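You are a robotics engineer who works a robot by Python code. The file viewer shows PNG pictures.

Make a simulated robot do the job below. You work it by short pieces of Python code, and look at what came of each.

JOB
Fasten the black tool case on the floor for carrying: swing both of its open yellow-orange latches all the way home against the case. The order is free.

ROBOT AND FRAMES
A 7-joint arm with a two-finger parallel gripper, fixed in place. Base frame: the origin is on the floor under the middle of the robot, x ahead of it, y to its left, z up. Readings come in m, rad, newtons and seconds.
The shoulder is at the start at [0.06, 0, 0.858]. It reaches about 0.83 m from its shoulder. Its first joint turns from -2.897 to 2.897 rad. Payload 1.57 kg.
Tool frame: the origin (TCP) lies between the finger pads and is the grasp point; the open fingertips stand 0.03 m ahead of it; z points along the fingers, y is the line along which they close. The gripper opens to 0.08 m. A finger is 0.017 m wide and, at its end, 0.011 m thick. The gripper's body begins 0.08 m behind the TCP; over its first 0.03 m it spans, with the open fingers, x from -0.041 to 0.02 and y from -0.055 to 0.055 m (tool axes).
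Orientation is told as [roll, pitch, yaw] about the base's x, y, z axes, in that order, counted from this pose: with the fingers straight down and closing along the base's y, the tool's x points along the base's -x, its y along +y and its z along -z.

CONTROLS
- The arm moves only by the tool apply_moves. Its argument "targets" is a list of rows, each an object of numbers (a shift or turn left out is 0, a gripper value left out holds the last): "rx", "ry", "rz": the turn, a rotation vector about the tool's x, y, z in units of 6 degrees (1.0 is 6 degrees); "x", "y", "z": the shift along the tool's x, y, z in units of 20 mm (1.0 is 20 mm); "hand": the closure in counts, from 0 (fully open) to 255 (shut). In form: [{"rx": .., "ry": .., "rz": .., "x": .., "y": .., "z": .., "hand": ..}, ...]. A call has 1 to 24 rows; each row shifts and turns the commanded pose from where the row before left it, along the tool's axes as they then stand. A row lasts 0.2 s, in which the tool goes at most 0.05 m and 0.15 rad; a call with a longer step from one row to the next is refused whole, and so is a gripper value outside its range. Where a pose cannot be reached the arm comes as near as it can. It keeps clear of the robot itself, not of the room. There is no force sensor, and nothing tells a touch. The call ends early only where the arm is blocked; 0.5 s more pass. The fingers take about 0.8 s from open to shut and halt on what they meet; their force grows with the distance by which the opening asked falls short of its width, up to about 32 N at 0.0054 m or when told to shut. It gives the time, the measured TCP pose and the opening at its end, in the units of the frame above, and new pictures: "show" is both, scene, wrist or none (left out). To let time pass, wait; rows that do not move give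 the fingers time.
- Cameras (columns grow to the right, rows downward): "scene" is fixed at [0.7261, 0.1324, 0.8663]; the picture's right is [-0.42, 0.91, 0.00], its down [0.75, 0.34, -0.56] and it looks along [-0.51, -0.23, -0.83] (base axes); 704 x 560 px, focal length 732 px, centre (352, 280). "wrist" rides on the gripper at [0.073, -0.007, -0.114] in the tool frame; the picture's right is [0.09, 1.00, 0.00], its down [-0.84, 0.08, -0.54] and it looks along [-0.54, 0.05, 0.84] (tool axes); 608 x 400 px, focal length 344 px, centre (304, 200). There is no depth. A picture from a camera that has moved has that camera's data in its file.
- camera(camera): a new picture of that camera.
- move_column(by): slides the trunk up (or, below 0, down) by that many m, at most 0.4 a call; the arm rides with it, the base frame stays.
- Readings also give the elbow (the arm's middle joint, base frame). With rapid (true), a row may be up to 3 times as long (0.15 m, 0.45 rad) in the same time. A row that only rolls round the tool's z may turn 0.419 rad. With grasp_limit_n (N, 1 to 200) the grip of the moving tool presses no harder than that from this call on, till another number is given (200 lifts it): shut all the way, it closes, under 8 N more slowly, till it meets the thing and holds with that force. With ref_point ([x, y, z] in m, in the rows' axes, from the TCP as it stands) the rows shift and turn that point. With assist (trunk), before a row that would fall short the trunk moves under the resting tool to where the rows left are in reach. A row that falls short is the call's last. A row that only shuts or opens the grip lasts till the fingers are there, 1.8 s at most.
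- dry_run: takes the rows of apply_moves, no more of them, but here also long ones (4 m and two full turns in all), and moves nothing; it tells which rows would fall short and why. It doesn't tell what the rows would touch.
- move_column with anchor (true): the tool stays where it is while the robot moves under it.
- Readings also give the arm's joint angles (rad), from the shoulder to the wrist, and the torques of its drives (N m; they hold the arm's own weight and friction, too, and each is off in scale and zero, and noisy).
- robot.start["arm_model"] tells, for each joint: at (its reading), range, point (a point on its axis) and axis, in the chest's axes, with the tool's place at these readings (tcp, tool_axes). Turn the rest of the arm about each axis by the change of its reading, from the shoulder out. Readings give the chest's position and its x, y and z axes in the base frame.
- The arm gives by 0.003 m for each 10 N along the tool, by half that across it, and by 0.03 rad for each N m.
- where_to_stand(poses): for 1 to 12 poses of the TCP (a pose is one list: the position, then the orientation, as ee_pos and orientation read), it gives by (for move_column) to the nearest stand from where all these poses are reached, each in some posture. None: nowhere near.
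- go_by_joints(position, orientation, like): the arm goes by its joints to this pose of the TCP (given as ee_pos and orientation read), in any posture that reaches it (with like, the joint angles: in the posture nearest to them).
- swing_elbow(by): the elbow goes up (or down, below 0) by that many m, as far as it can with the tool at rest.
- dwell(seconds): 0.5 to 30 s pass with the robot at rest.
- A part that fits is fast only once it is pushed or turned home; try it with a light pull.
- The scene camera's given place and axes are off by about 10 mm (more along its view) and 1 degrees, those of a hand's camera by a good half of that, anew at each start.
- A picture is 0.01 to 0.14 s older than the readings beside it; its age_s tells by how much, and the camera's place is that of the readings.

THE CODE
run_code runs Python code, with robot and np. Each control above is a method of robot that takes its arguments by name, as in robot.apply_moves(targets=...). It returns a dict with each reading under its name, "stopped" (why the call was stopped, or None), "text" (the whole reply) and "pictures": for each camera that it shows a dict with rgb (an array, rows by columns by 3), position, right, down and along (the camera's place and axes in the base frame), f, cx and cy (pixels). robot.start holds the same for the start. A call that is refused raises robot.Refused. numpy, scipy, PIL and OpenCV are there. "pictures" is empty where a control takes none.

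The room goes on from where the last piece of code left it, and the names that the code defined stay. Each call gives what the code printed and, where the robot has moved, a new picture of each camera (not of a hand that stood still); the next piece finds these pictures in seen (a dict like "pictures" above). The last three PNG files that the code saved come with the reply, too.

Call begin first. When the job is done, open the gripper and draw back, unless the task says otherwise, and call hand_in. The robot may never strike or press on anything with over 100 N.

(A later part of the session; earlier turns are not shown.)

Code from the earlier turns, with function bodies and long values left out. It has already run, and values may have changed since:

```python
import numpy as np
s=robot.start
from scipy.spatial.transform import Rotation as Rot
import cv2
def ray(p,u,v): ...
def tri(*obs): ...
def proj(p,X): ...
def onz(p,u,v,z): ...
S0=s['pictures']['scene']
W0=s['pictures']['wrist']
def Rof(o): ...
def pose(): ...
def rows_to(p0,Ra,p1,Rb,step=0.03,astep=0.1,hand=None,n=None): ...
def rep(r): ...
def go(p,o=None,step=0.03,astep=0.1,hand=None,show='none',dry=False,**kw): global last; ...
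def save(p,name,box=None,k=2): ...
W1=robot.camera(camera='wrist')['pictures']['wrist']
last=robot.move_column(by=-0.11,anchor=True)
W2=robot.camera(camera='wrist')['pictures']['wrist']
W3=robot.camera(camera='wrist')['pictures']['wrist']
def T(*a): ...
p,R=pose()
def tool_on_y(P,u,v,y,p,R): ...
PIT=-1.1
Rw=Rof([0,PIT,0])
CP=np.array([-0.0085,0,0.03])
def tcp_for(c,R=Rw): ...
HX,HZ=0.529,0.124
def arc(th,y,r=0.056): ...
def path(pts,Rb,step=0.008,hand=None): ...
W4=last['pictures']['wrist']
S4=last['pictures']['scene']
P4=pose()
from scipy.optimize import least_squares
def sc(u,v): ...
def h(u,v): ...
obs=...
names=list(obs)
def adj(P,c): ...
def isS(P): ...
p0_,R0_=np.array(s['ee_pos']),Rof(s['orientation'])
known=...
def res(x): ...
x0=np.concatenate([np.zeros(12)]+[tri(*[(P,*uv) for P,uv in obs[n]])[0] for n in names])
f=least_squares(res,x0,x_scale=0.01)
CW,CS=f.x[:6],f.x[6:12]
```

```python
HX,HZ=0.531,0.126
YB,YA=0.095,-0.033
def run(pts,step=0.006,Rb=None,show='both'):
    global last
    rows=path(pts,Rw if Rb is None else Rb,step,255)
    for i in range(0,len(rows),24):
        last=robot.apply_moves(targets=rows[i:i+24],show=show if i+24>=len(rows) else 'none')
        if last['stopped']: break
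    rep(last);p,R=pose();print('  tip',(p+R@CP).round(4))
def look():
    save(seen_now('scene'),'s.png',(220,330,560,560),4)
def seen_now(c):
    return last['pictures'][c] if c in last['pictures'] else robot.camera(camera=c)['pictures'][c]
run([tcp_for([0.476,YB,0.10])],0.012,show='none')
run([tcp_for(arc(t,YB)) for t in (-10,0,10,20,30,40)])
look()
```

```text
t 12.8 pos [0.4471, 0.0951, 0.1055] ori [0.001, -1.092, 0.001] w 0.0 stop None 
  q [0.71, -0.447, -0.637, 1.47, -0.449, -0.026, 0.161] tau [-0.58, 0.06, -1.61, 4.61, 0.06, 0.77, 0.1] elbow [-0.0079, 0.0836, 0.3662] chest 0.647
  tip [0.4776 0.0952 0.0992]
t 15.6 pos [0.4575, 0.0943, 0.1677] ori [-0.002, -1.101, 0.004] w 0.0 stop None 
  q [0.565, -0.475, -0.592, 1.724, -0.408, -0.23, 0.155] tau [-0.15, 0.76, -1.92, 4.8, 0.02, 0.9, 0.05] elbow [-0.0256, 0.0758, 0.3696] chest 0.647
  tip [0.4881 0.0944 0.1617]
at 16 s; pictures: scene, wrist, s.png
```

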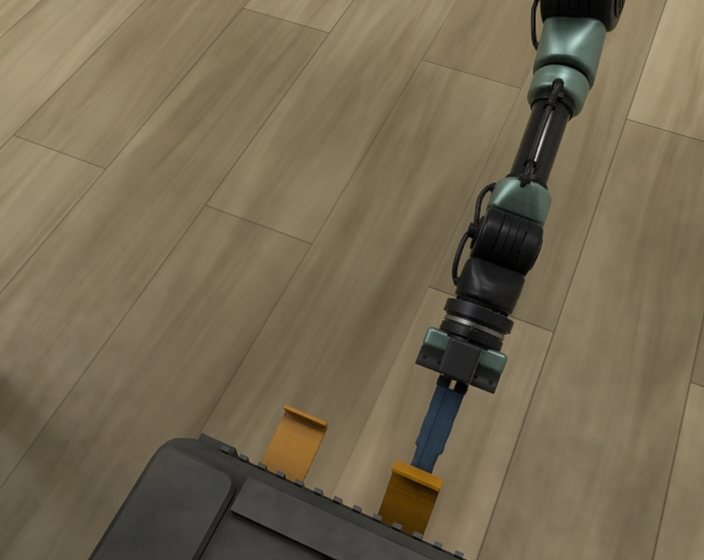

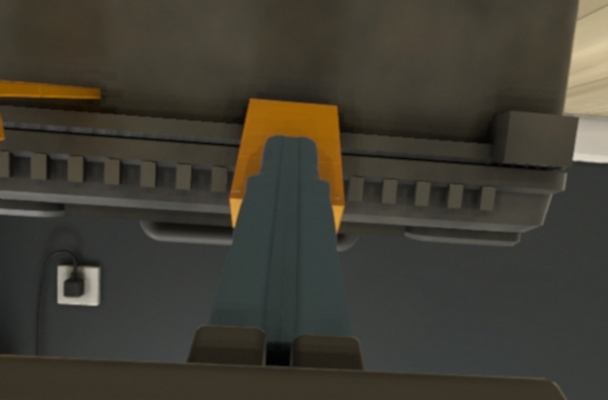

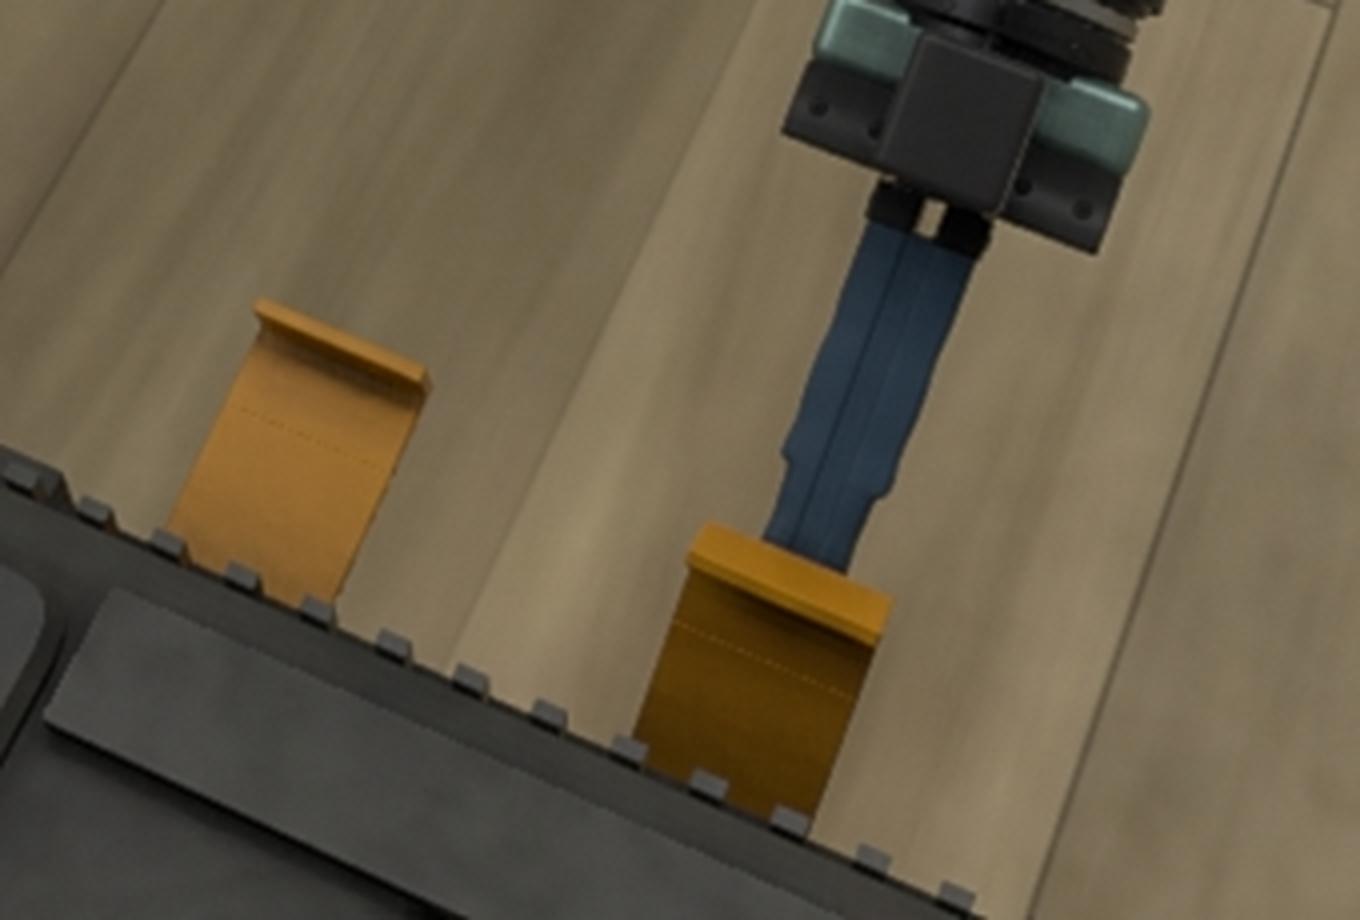

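```python
SA=adj(S0,CS)
def ony(u,v,y):
    o,d=ray(SA,220+u/4,330+v/4);X=o+d*(y-o[1])/d[1];return X.round(4)
def tipang(u,v,y):
    th=np.linspace(0,110,1101);best=[]
    for t in th:
        X=arc(t,y,0.0725);best.append(np.linalg.norm(proj(SA,X)-[220+u/4,330+v/4]))
    i=int(np.argmin(best));return th[i],round(best[i],2)
print(tipang(708,521,0.0715),tipang(893,597,0.1193))
run([tcp_for(arc(t,YB)) for t in (50,60,66,72)],0.004)
look()
```

```text
(np.float64(38.300000000000004), np.float64(0.28)) (np.float64(35.6), np.float64(1.07))
t 17.9 pos [0.4821, 0.0962, 0.1861] ori [-0.002, -1.101, 0.004] w 0.0 stop None 
  q [0.6, -0.412, -0.658, 1.744, -0.407, -0.318, 0.173] tau [-0.43, 1.02, -1.62, 5.08, 0.0, 0.82, 0.04] elbow [-0.0105, 0.069, 0.3645] chest 0.647
  tip [0.5127 0.0963 0.1801]
at 18 s; pictures: scene, wrist, s.png
```

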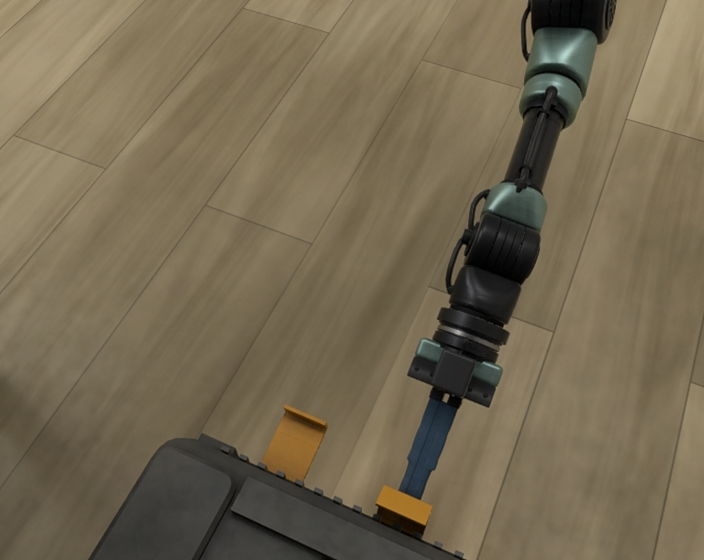

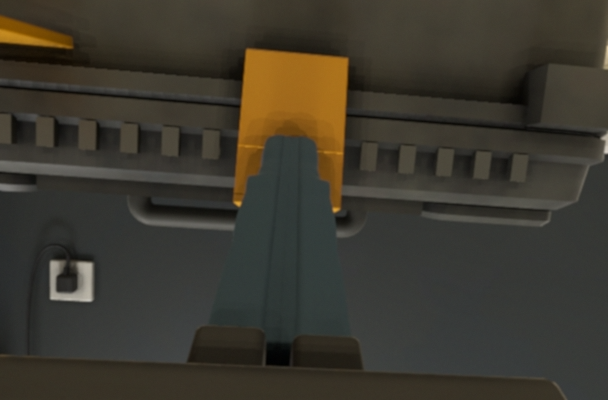

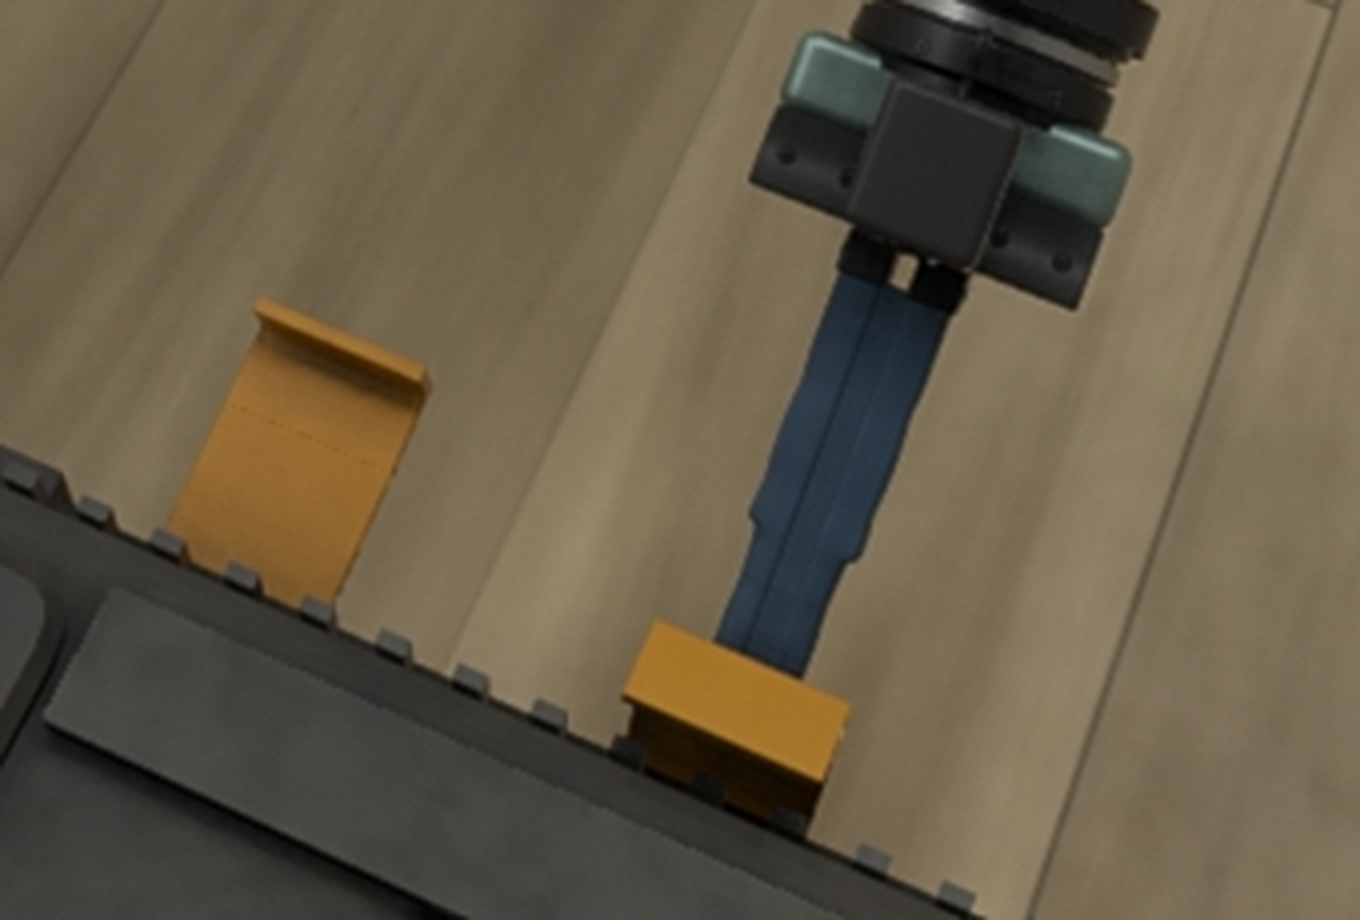

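```python
def omask(im):
    im=im.astype(float);return (im[...,0]>95)&(im[...,2]<0.42*im[...,0])
def blob(P,which):
    m=omask(P['rgb']).copy();m[:380]=0
    if which=='B': m[:,:350]=0
    else: m[:,350:]=0
    v,u=np.nonzero(m);d=-0.38*u+0.925*v
    return len(u),round(u.mean(),2),round(v.mean(),2),round(np.percentile(d,1),2)
def caseshift(P):
    g=lambda Q:cv2.cvtColor(Q['rgb'],cv2.COLOR_RGB2GRAY).astype(np.float32)
    a,b=g(S0),g(P);out=[]
    for (x0,y0,x1,y1) in ((150,430,250,530),(435,535,475,560)):
        m=np.zeros(a.shape,np.uint8);m[y0:y1,x0:x1]=1
        try:
            _,w=cv2.findTransformECC(a,b,np.eye(2,3,dtype=np.float32),cv2.MOTION_TRANSLATION,(3,50,1e-4),m,3);out.append(w[:,2].round(2).tolist())
        except Exception as e: out.append(None)
    return out
def nudge(d,which,n=2):
    global last
    p,R=pose();rows=rows_to(p,R,p+np.array(d),R,hand=255,n=n)
    last=robot.apply_moves(targets=rows,show='both');p,R=pose()
    print('tip',(p+R@CP).round(4),'ori',last['orientation'],last['stopped'],'tau',last['joint torques'],'blob',blob(last['pictures']['scene'],which),'case',caseshift(last['pictures']['scene']))
print(tipang(658,621,0.0715),tipang(850,706,0.1193),blob(last['pictures']['scene'],'B'),caseshift(last['pictures']['scene']))
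for i in range(4): nudge([0.003,0,0.0005],'B')
look()
```

```text
(np.float64(72.60000000000001), np.float64(0.67)) (np.float64(72.4), np.float64(0.49)) (1143, np.float64(404.19), np.float64(504.52), np.float64(302.66)) [[-0.15000000596046448, -0.0], [-0.12999999523162842, 0.1599999964237213]]
tip [0.5149 0.0952 0.1808] ori [-0.002, -1.101, 0.004] None tau [-0.14, 1.41, -1.64, 4.98, -0.09, 0.87, 0.07] blob (1167, np.float64(402.6), np.float64(508.72), np.float64(306.8)) case [[-0.15000000596046448, -0.0], [-0.20999999344348907, 0.10999999940395355]]
tip [0.5188 0.0963 0.1805] ori [-0.002, -1.101, -0.001] None tau [-0.4, 1.19, -1.61, 5.23, -0.09, 0.83, 0.04] blob (1143, np.float64(397.99), np.float64(520.53), np.float64(319.33)) case [[-0.14000000059604645, -0.009999999776482582], [-0.18000000715255737, 0.10000000149011612]]
tip [0.5211 0.0949 0.181 ] ori [-0.001, -1.103, 0.002] None tau [-0.19, 1.23, -1.72, 5.07, -0.07, 0.97, 0.08] blob (1135, np.float64(397.85), np.float64(520.58), np.float64(319.43)) case [[-0.15000000596046448, 0.009999999776482582], [-0.1899999976158142, 0.07000000029802322]]
tip [0.524  0.095  0.1805] ori [-0.003, -1.102, 0.005] None tau [-0.06, 2.51, -1.72, 5.31, -0.05, 0.9, 0.09] blob (1137, np.float64(397.8), np.float64(520.91), np.float64(319.61)) case [[-0.20999999344348907, 0.20999999344348907], [-0.2800000011920929, 0.6000000238418579]]
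at 21 s; pictures: scene, wrist, s.png
```

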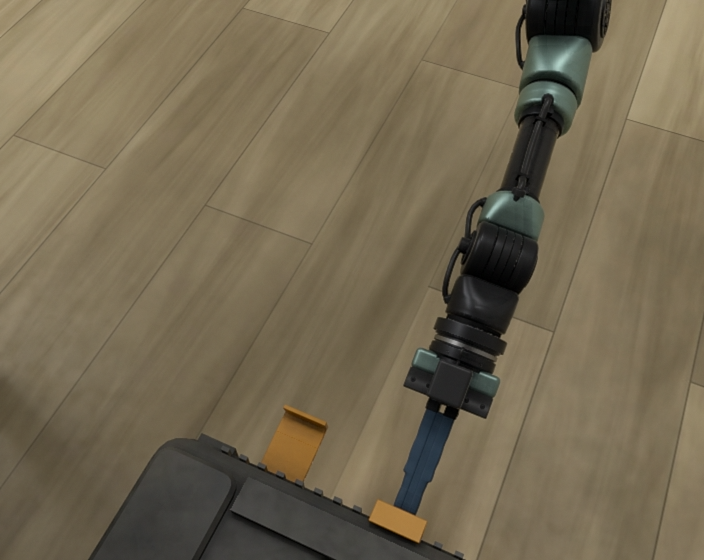

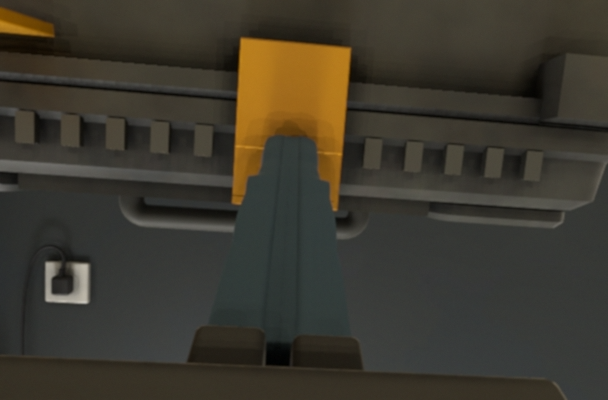

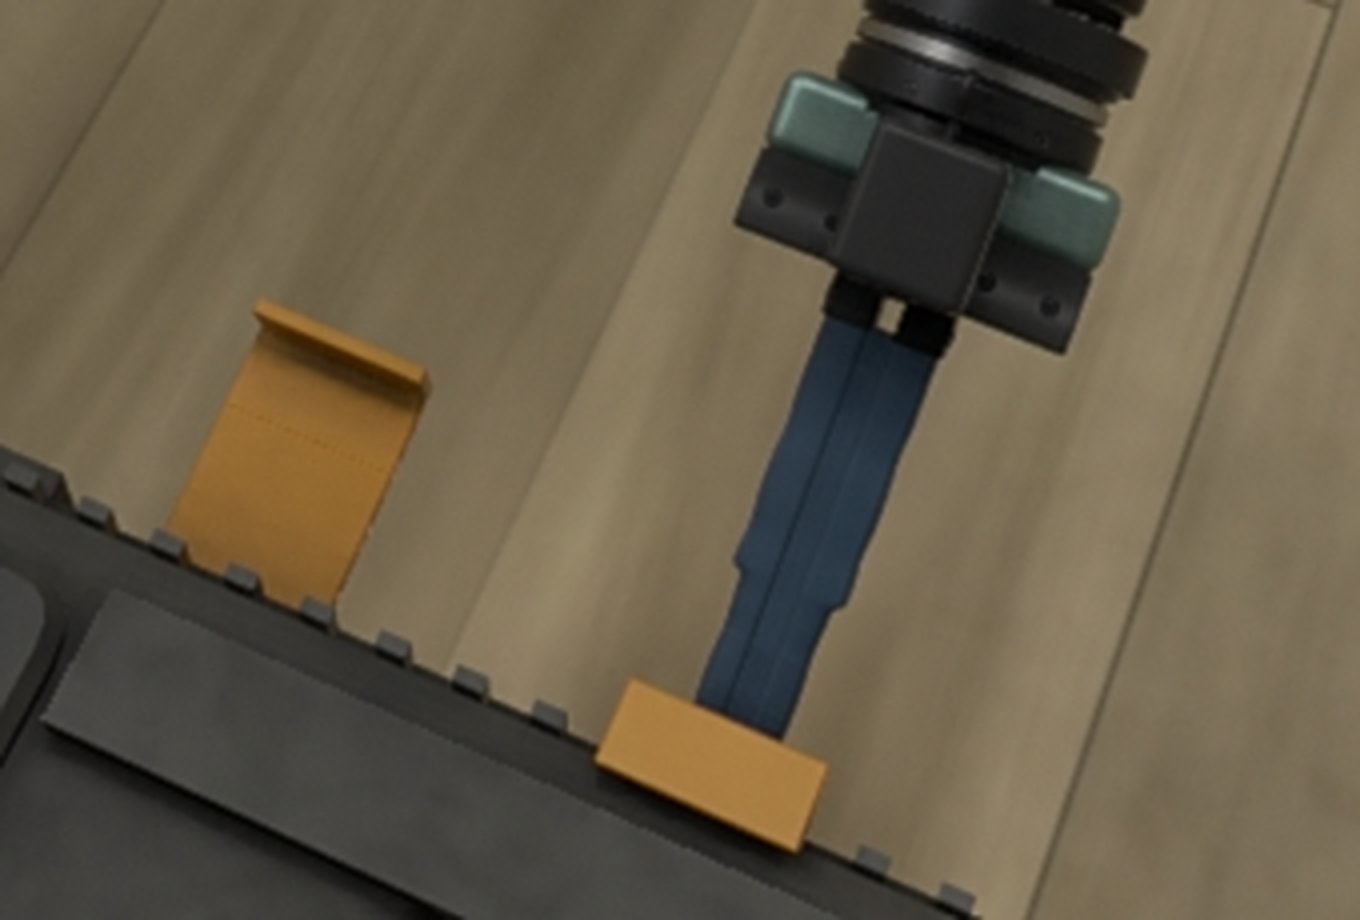

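```python
print(tipang(633,679,0.0715),tipang(828,765,0.1193))
run([tcp_for([0.50,YB,0.18]),tcp_for([0.42,YB,0.15])],0.015,show='scene')
print(blob(last['pictures']['scene'],'B'),caseshift(last['pictures']['scene']))
run([tcp_for([0.42,YA,0.10])],0.02)
look()
```

```text
(np.float64(85.0), np.float64(1.09)) (np.float64(84.7), np.float64(0.14))
t 22.7 pos [0.388, 0.0978, 0.1591] ori [-0.004, -1.102, 0.007] w 0.0 stop None 
  q [0.459, -0.663, -0.452, 1.799, -0.403, -0.101, 0.115] tau [0.02, -1.26, -2.2, 4.52, -0.04, 0.89, 0.03] elbow [-0.0799, 0.0843, 0.3947] chest 0.647
  tip [0.4186 0.0979 0.1531]
(1132, np.float64(397.75), np.float64(521.02), np.float64(319.95)) [[-0.2199999988079071, 0.25], [-0.23000000417232513, 0.6200000047683716]]
t 24.7 pos [0.3884, -0.0346, 0.1034] ori [0.0, -1.104, -0.006] w 0.0 stop None 
  q [-0.185, -0.529, 0.175, 1.6, -0.148, 0.026, 0.244] tau [0.03, -0.06, -0.11, 4.83, -0.09, 0.83, 0.06] elbow [-0.0626, -0.0266, 0.3738] chest 0.647
  tip [ 0.419  -0.0348  0.0975]
at 25 s; pictures: scene, wrist, s.png
```

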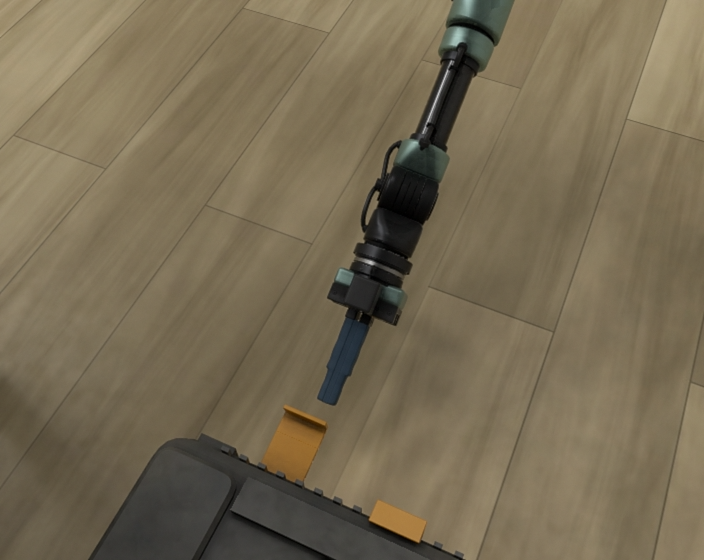

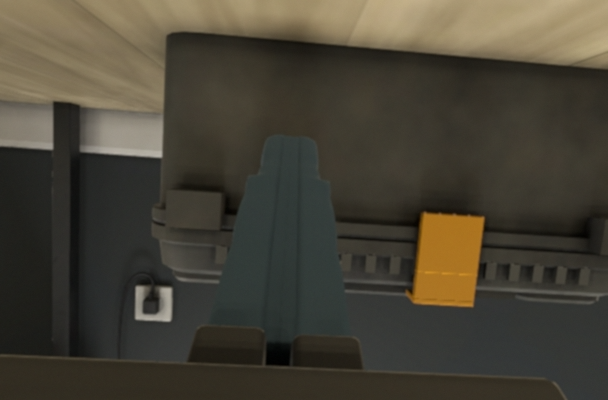

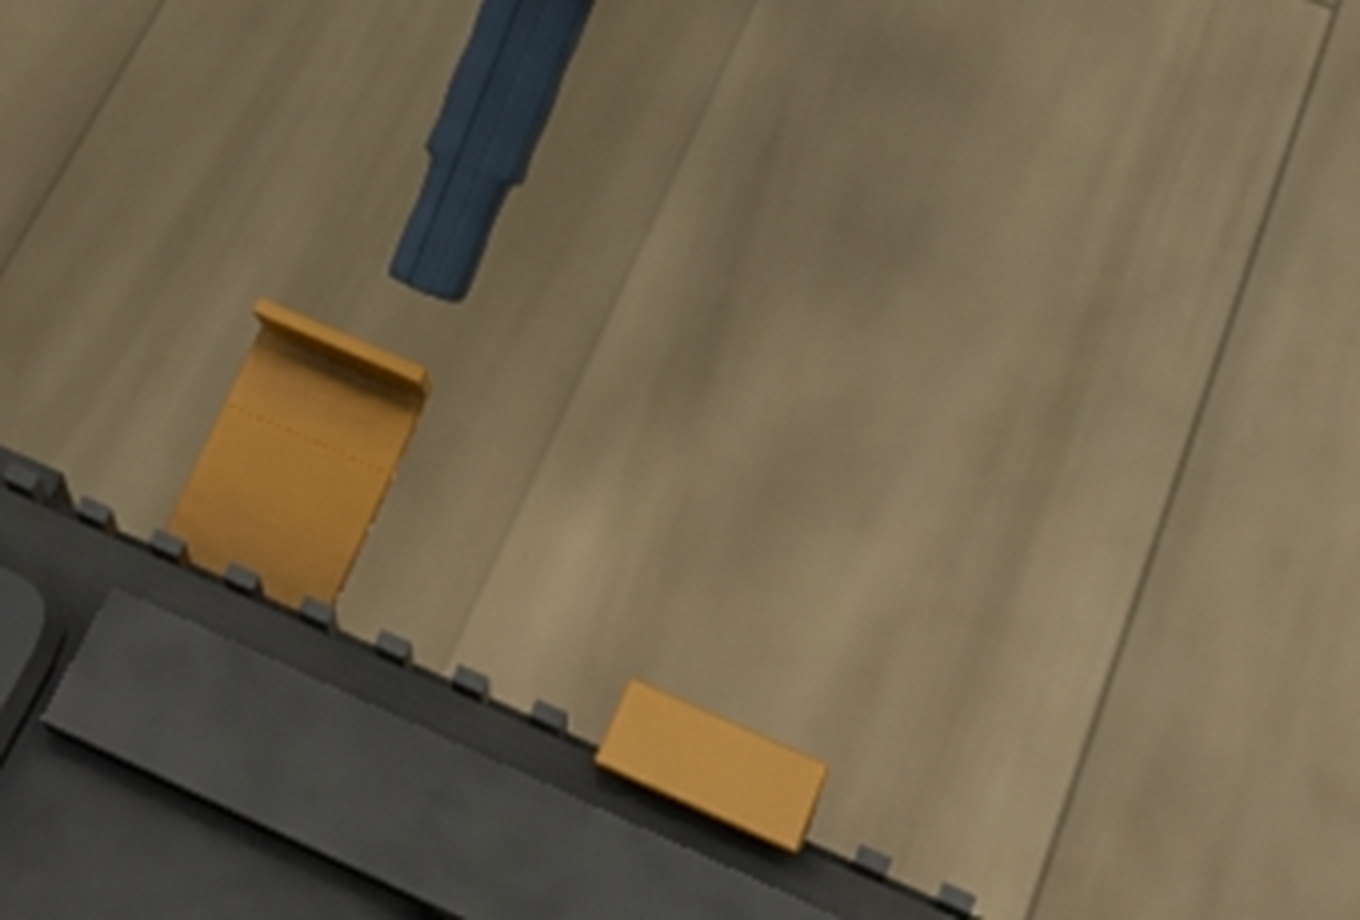

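```python
run([tcp_for([0.476,YA,0.10])],0.012,show='none')
run([tcp_for(arc(t,YA)) for t in (-10,0,10,20,30,40)],show='none')
run([tcp_for(arc(t,YA)) for t in (50,60,66,72)],0.004)
print(blob(last['pictures']['scene'],'A'),caseshift(last['pictures']['scene']))
look()
```

```text
t 26.1 pos [0.4469, -0.033, 0.1071] ori [-0.009, -1.097, 0.003] w 0.0 stop None 
  q [-0.298, -0.374, 0.264, 1.518, -0.134, -0.065, 0.241] tau [-0.28, 1.23, 0.7, 5.11, -0.01, 0.79, 0.05] elbow [-0.0141, -0.0327, 0.3587] chest 0.647
  tip [ 0.4775 -0.0332  0.101 ]
t 29.2 pos [0.4577, -0.0325, 0.1677] ori [0.008, -1.098, -0.006] w 0.0 stop None 
  q [-0.401, -0.436, 0.333, 1.768, -0.068, -0.265, 0.236] tau [0.21, 1.91, 0.56, 4.76, -0.11, 0.96, 0.06] elbow [-0.0255, -0.0498, 0.3625] chest 0.647
  tip [ 0.4883 -0.0324  0.1616]
t 31.5 pos [0.4839, -0.0326, 0.1843] ori [0.01, -1.098, -0.006] w 0.0 stop None 
  q [-0.476, -0.375, 0.414, 1.778, -0.016, -0.342, 0.188] tau [-0.75, 2.34, 1.01, 5.24, -0.01, 0.82, -0.01] elbow [-0.0092, -0.0493, 0.3579] chest 0.647
  tip [ 0.5145 -0.0325  0.1782]
(1032, np.float64(275.29), np.float64(450.33), np.float64(301.93)) [[-0.23999999463558197, 0.20999999344348907], [-0.1899999976158142, 0.6399999856948853]]
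at 31 s; pictures: scene, wrist, s.png
```

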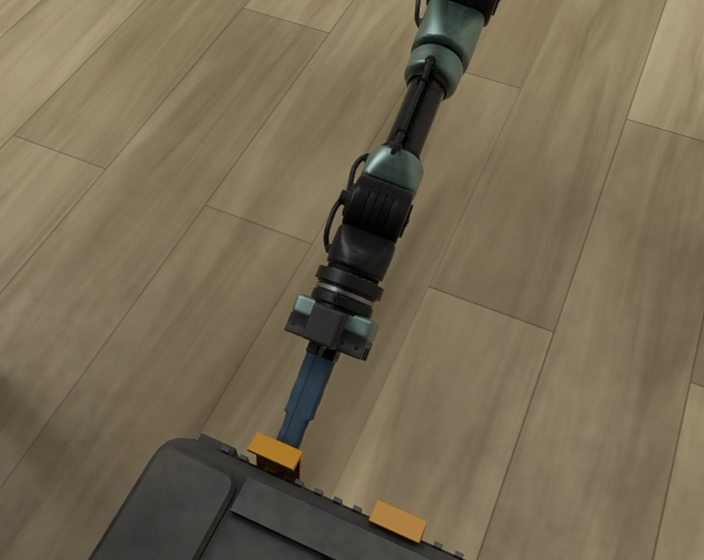

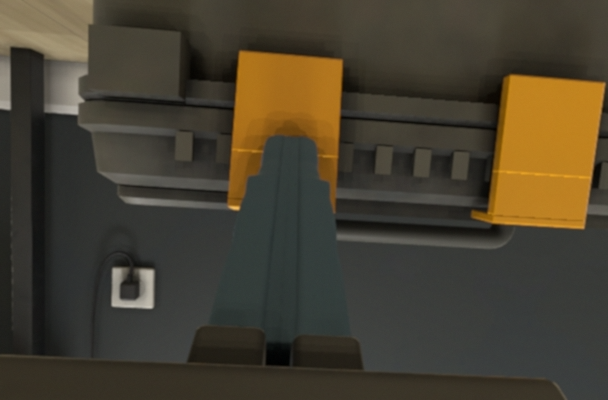

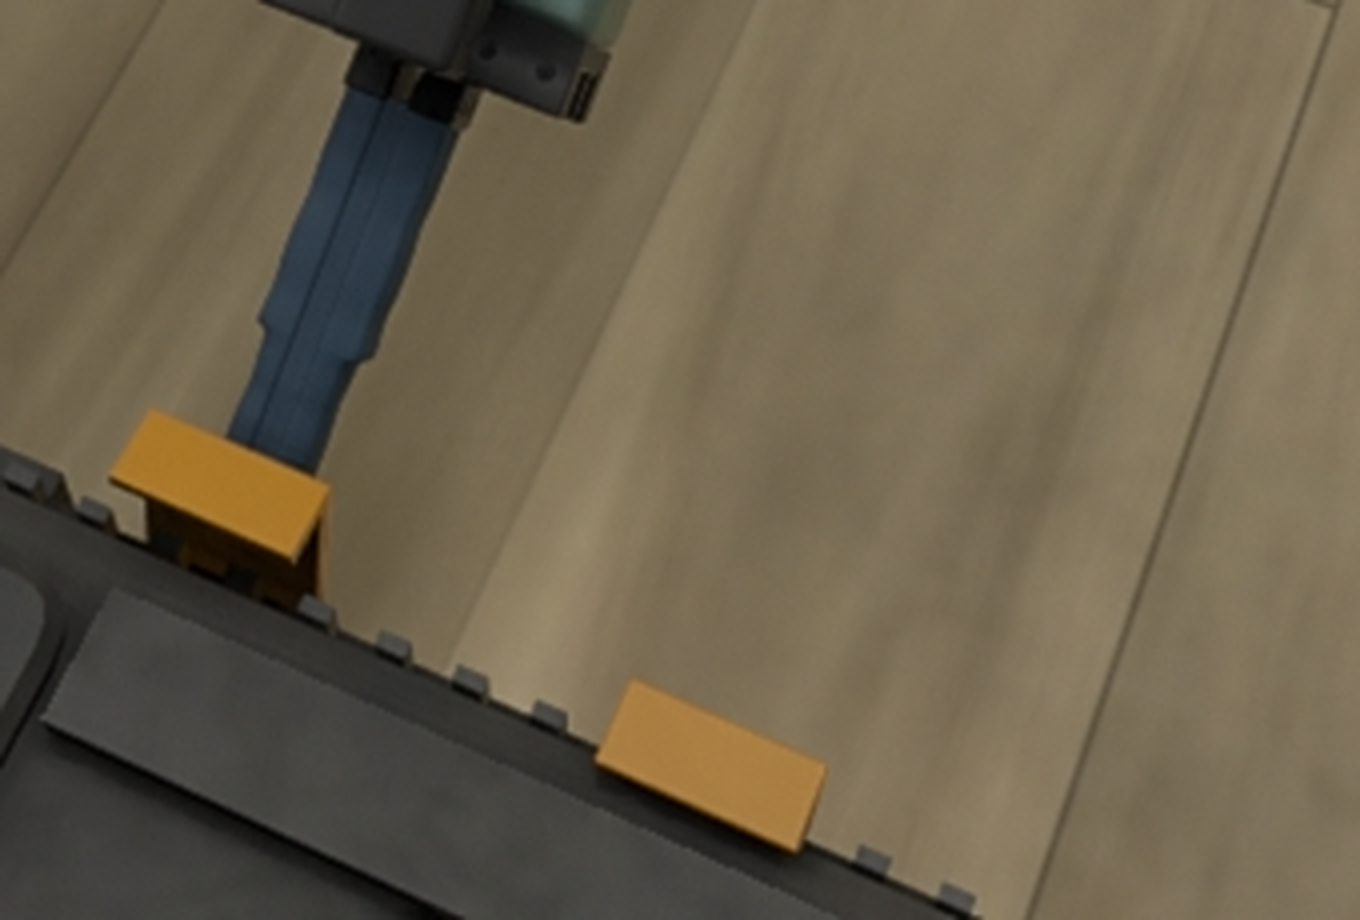

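```python
for i in range(4): nudge([0.0027,0,0.0005],'A')
look()
```

```text
tip [ 0.517  -0.0333  0.1791] ori [0.007, -1.098, -0.004] None tau [-0.55, 2.55, 1.23, 4.83, 0.03, 0.75, 0.02] blob (1056, np.float64(272.96), np.float64(454.42), np.float64(306.16)) case [[-0.2199999988079071, 0.18000000715255737], [-0.20000000298023224, 0.6399999856948853]]
tip [ 0.5195 -0.033   0.1788] ori [0.008, -1.098, -0.006] None tau [-0.2, 2.41, 0.7, 5.0, -0.12, 0.78, 0.06] blob (1100, np.float64(268.95), np.float64(462.97), np.float64(315.17)) case [[-0.6399999856948853, 0.28999999165534973], [-0.20999999344348907, 0.6299999952316284]]
tip [ 0.522  -0.0346  0.1794] ori [0.011, -1.097, -0.007] None tau [-0.68, 2.59, 0.88, 4.99, -0.07, 0.96, -0.01] blob (1093, np.float64(268.95), np.float64(462.99), np.float64(315.22)) case [[-0.6299999952316284, 0.28999999165534973], [-0.23000000417232513, 0.6299999952316284]]
tip [ 0.5236 -0.0337  0.181 ] ori [0.007, -1.097, -0.005] None tau [-0.43, 3.49, 1.47, 5.31, -0.09, 1.32, -0.02] blob (1093, np.float64(268.85), np.float64(462.99), np.float64(315.27)) case [[-0.6299999952316284, 0.28999999165534973], [-0.2199999988079071, 0.6499999761581421]]
at 34 s; pictures: scene, wrist, s.png
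```

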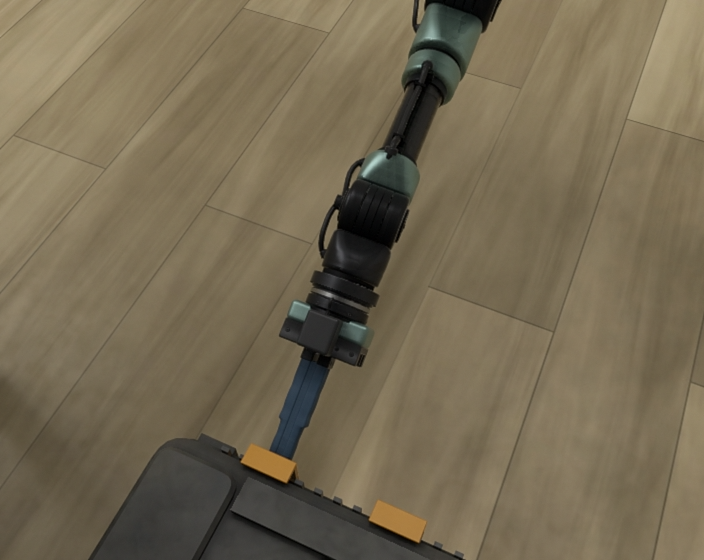

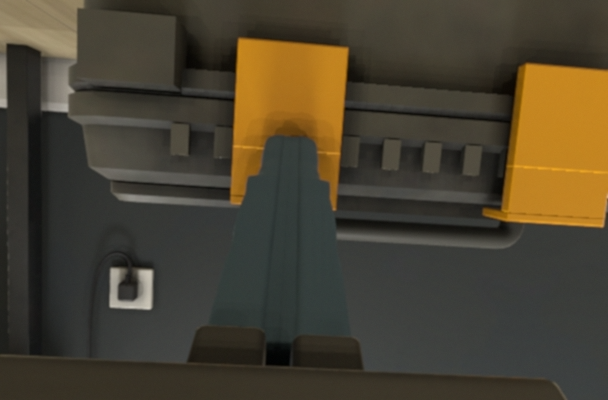

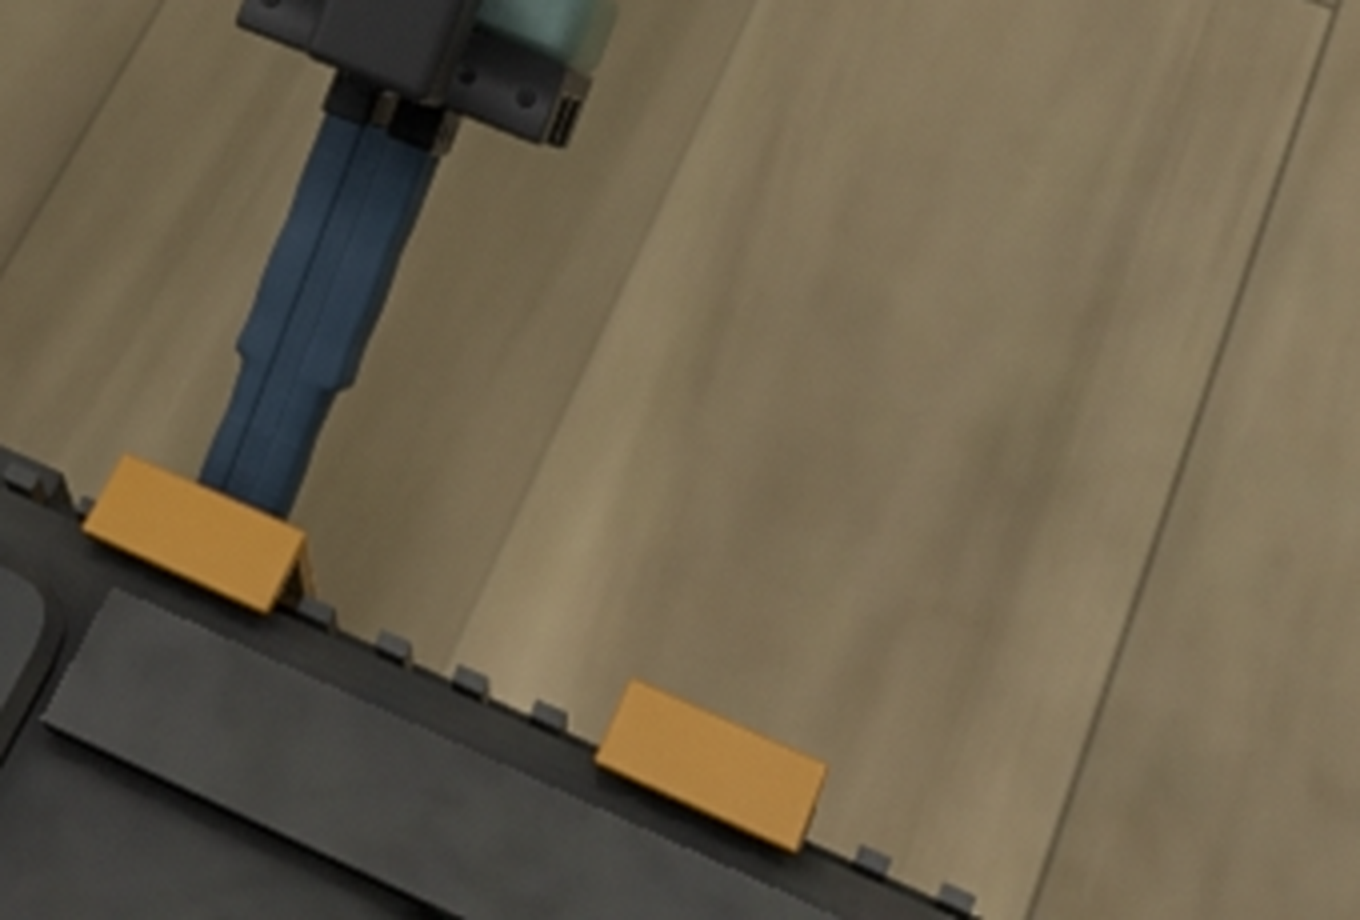

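```python
print(tipang(127,454,-0.0574),tipang(305,534,-0.0094))
run([tcp_for([0.50,YA,0.18]),tcp_for([0.42,YA,0.19])],0.015,show='none')
go([0.39,-0.07,0.21],[0,-0.8,0.6],hand=0,show='both')
W5=last['pictures']['wrist'];save(W5,'w5.png')
go([0.38,0.03,0.22],[0,-0.7,0],hand=0,show='both')
W6=last['pictures']['wrist'];save(W6,'w6.png');look()
print(blob(last['pictures']['scene'],'A'),blob(last['pictures']['scene'],'B'),caseshift(last['pictures']['scene']))
```

```text
(np.float64(85.60000000000001), np.float64(1.1)) (np.float64(85.60000000000001), np.float64(0.27))
t 36.4 pos [0.3909, -0.032, 0.1952] ori [-0.007, -1.098, 0.009] w 0.0 stop None 
  q [-0.271, -0.668, 0.213, 2.002, -0.117, -0.257, 0.272] tau [-0.37, 0.07, 0.73, 4.98, -0.07, 0.83, 0.04] elbow [-0.0942, -0.0516, 0.3939] chest 0.647
  tip [ 0.4215 -0.0319  0.1891]
t 38.3 pos [0.3893, -0.0727, 0.2093] ori [-0.008, -0.806, 0.603] w 0.0803 stop None 
  q [-1.295, -1.159, 0.824, 1.984, 1.091, -0.36, -0.34] tau [0.03, -6.07, 3.86, 3.26, -0.05, 0.61, 0.07] elbow [0.0077, -0.2622, 0.506] chest 0.6451
t 40.0 pos [0.3797, 0.0308, 0.2204] ori [0.001, -0.7, 0.003] w 0.0803 stop None 
  q [-0.665, -0.557, 0.305, 2.262, -0.143, -1.089, 0.478] tau [-0.33, 0.48, 1.2, 4.94, -0.2, 0.56, 0.01] elbow [-0.0426, -0.09, 0.3772] chest 0.6469
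(1098, np.float64(268.72), np.float64(462.94), np.float64(315.28)) (1117, np.float64(397.77), np.float64(520.96), np.float64(320.02)) [[-0.6499999761581421, 0.3100000023841858], [-0.2199999988079071, 0.6299999952316284]]
at 40 s; pictures: scene, wrist, w5.png, w6.png, s.png
```

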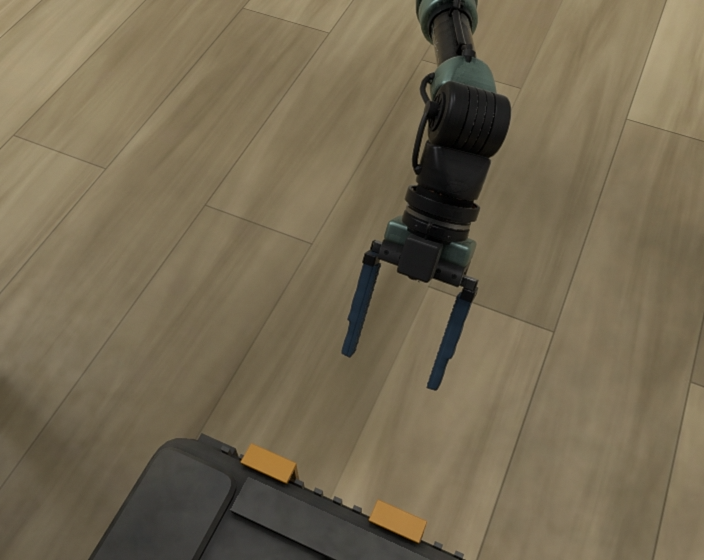

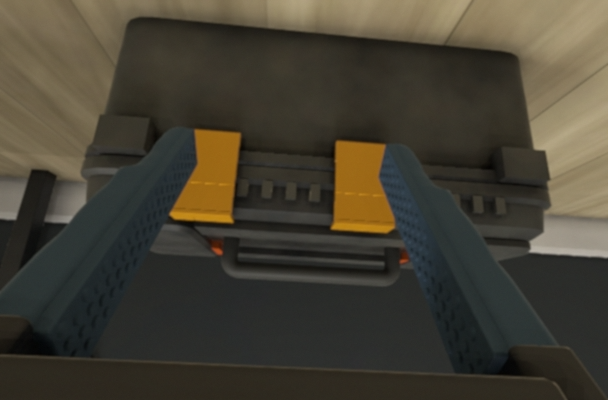

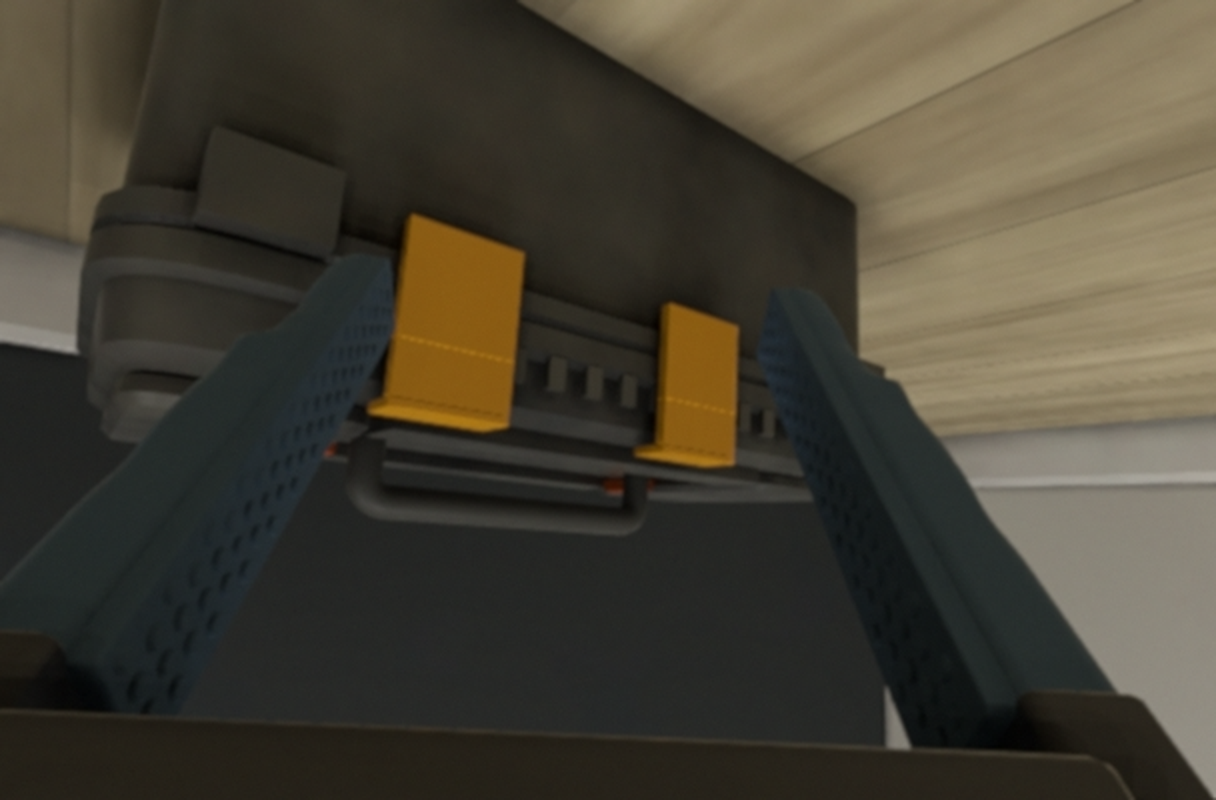

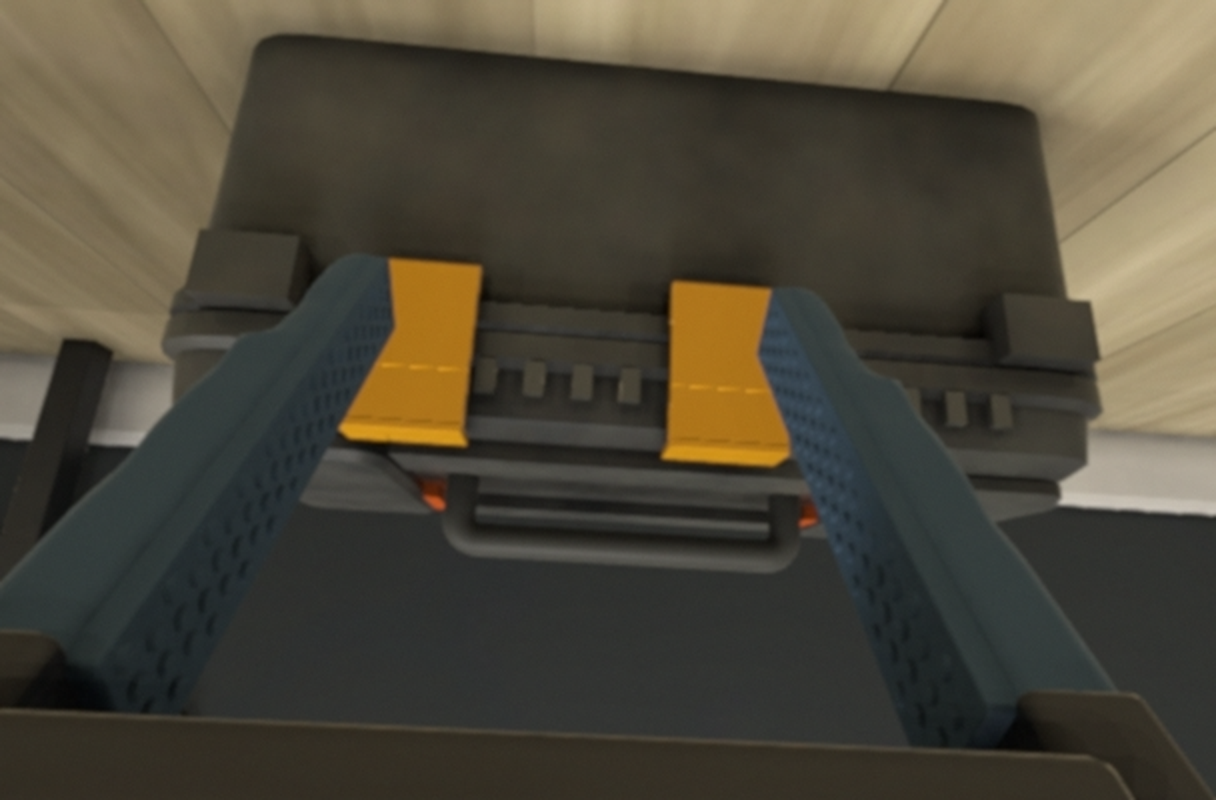

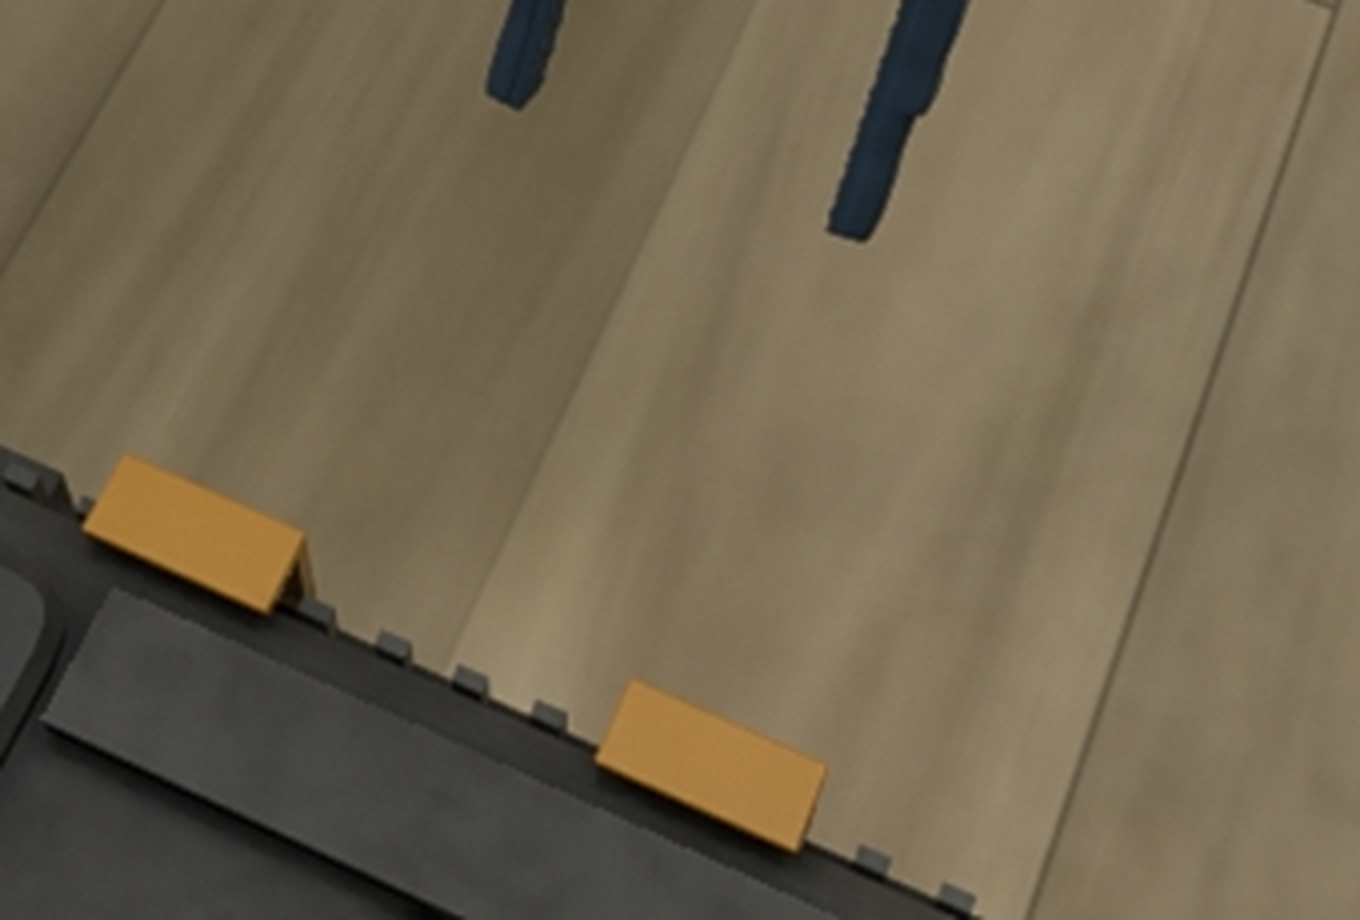

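```python
A5,A6=adj(W5,CW),adj(W6,CW)
print('A',T((A5,525,253),(A6,482,266)),T((A5,509,427),(A6,465,442)))
print('B',T((A5,671,303),(A6,673,281)),T((A5,662,459),(A6,669,457)))
go([0.35,0.03,0.28],[0,-0.55,0],hand=0)
last=robot.dwell(seconds=3);rep(last)
P=robot.camera(camera='scene')['pictures']['scene']
print(blob(P,'A'),blob(P,'B'),caseshift(P))
```

```text
A (array([ 0.5232, -0.0093,  0.1251]), [0.0001, 0.0001]) (array([ 0.5256, -0.0084,  0.1977]), [0.0016, 0.0016])
B (array([0.5211, 0.07  , 0.1261]), [0.0001, 0.0001]) (array([0.5228, 0.0704, 0.2003]), [0.0004, 0.0004])
t 41.2 pos [0.3506, 0.0301, 0.2821] ori [-0.001, -0.546, -0.004] w 0.0803 stop None 
  q [-0.656, -0.49, 0.356, 2.499, -0.031, -1.524, 0.379] tau [-0.49, 0.78, 1.07, 4.43, -0.18, 0.37, -0.01] elbow [-0.0247, -0.0753, 0.3714] chest 0.6469
t 44.2 pos [0.3507, 0.0302, 0.2817] ori [-0.002, -0.544, -0.004] w 0.0803 stop None 
  q [-0.656, -0.49, 0.356, 2.498, -0.031, -1.524, 0.379] tau [-0.39, 0.93, 0.59, 4.82, -0.24, 0.46, 0.06] elbow [-0.0247, -0.0753, 0.3714] chest 0.6469
(1094, np.float64(268.76), np.float64(462.99), np.float64(315.43)) (1127, np.float64(397.92), np.float64(520.97), np.float64(319.95)) [[-0.6499999761581421, 0.3100000023841858], [-0.25, 0.6299999952316284]]
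at 44 s; pictures: scene, wrist
```

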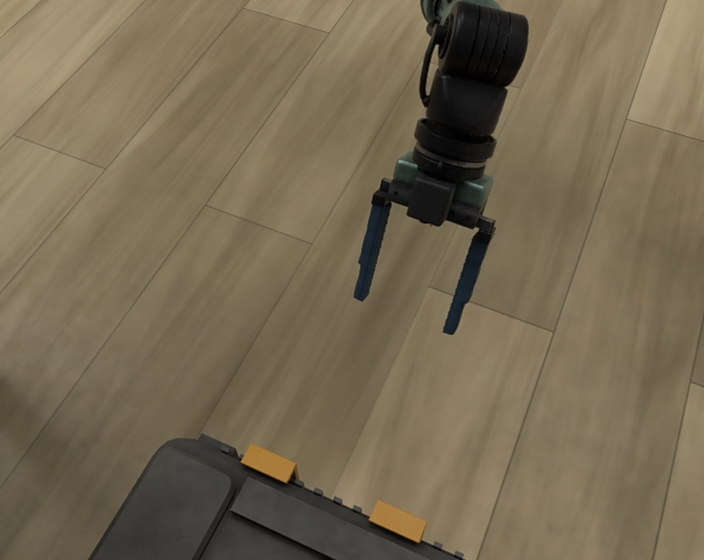

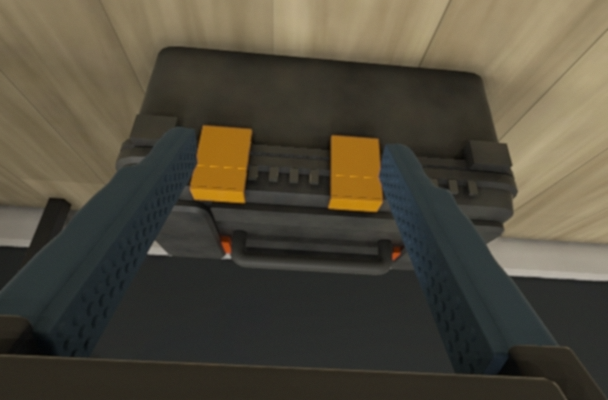

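Request:
hand_in()

```text
Handed in.
```

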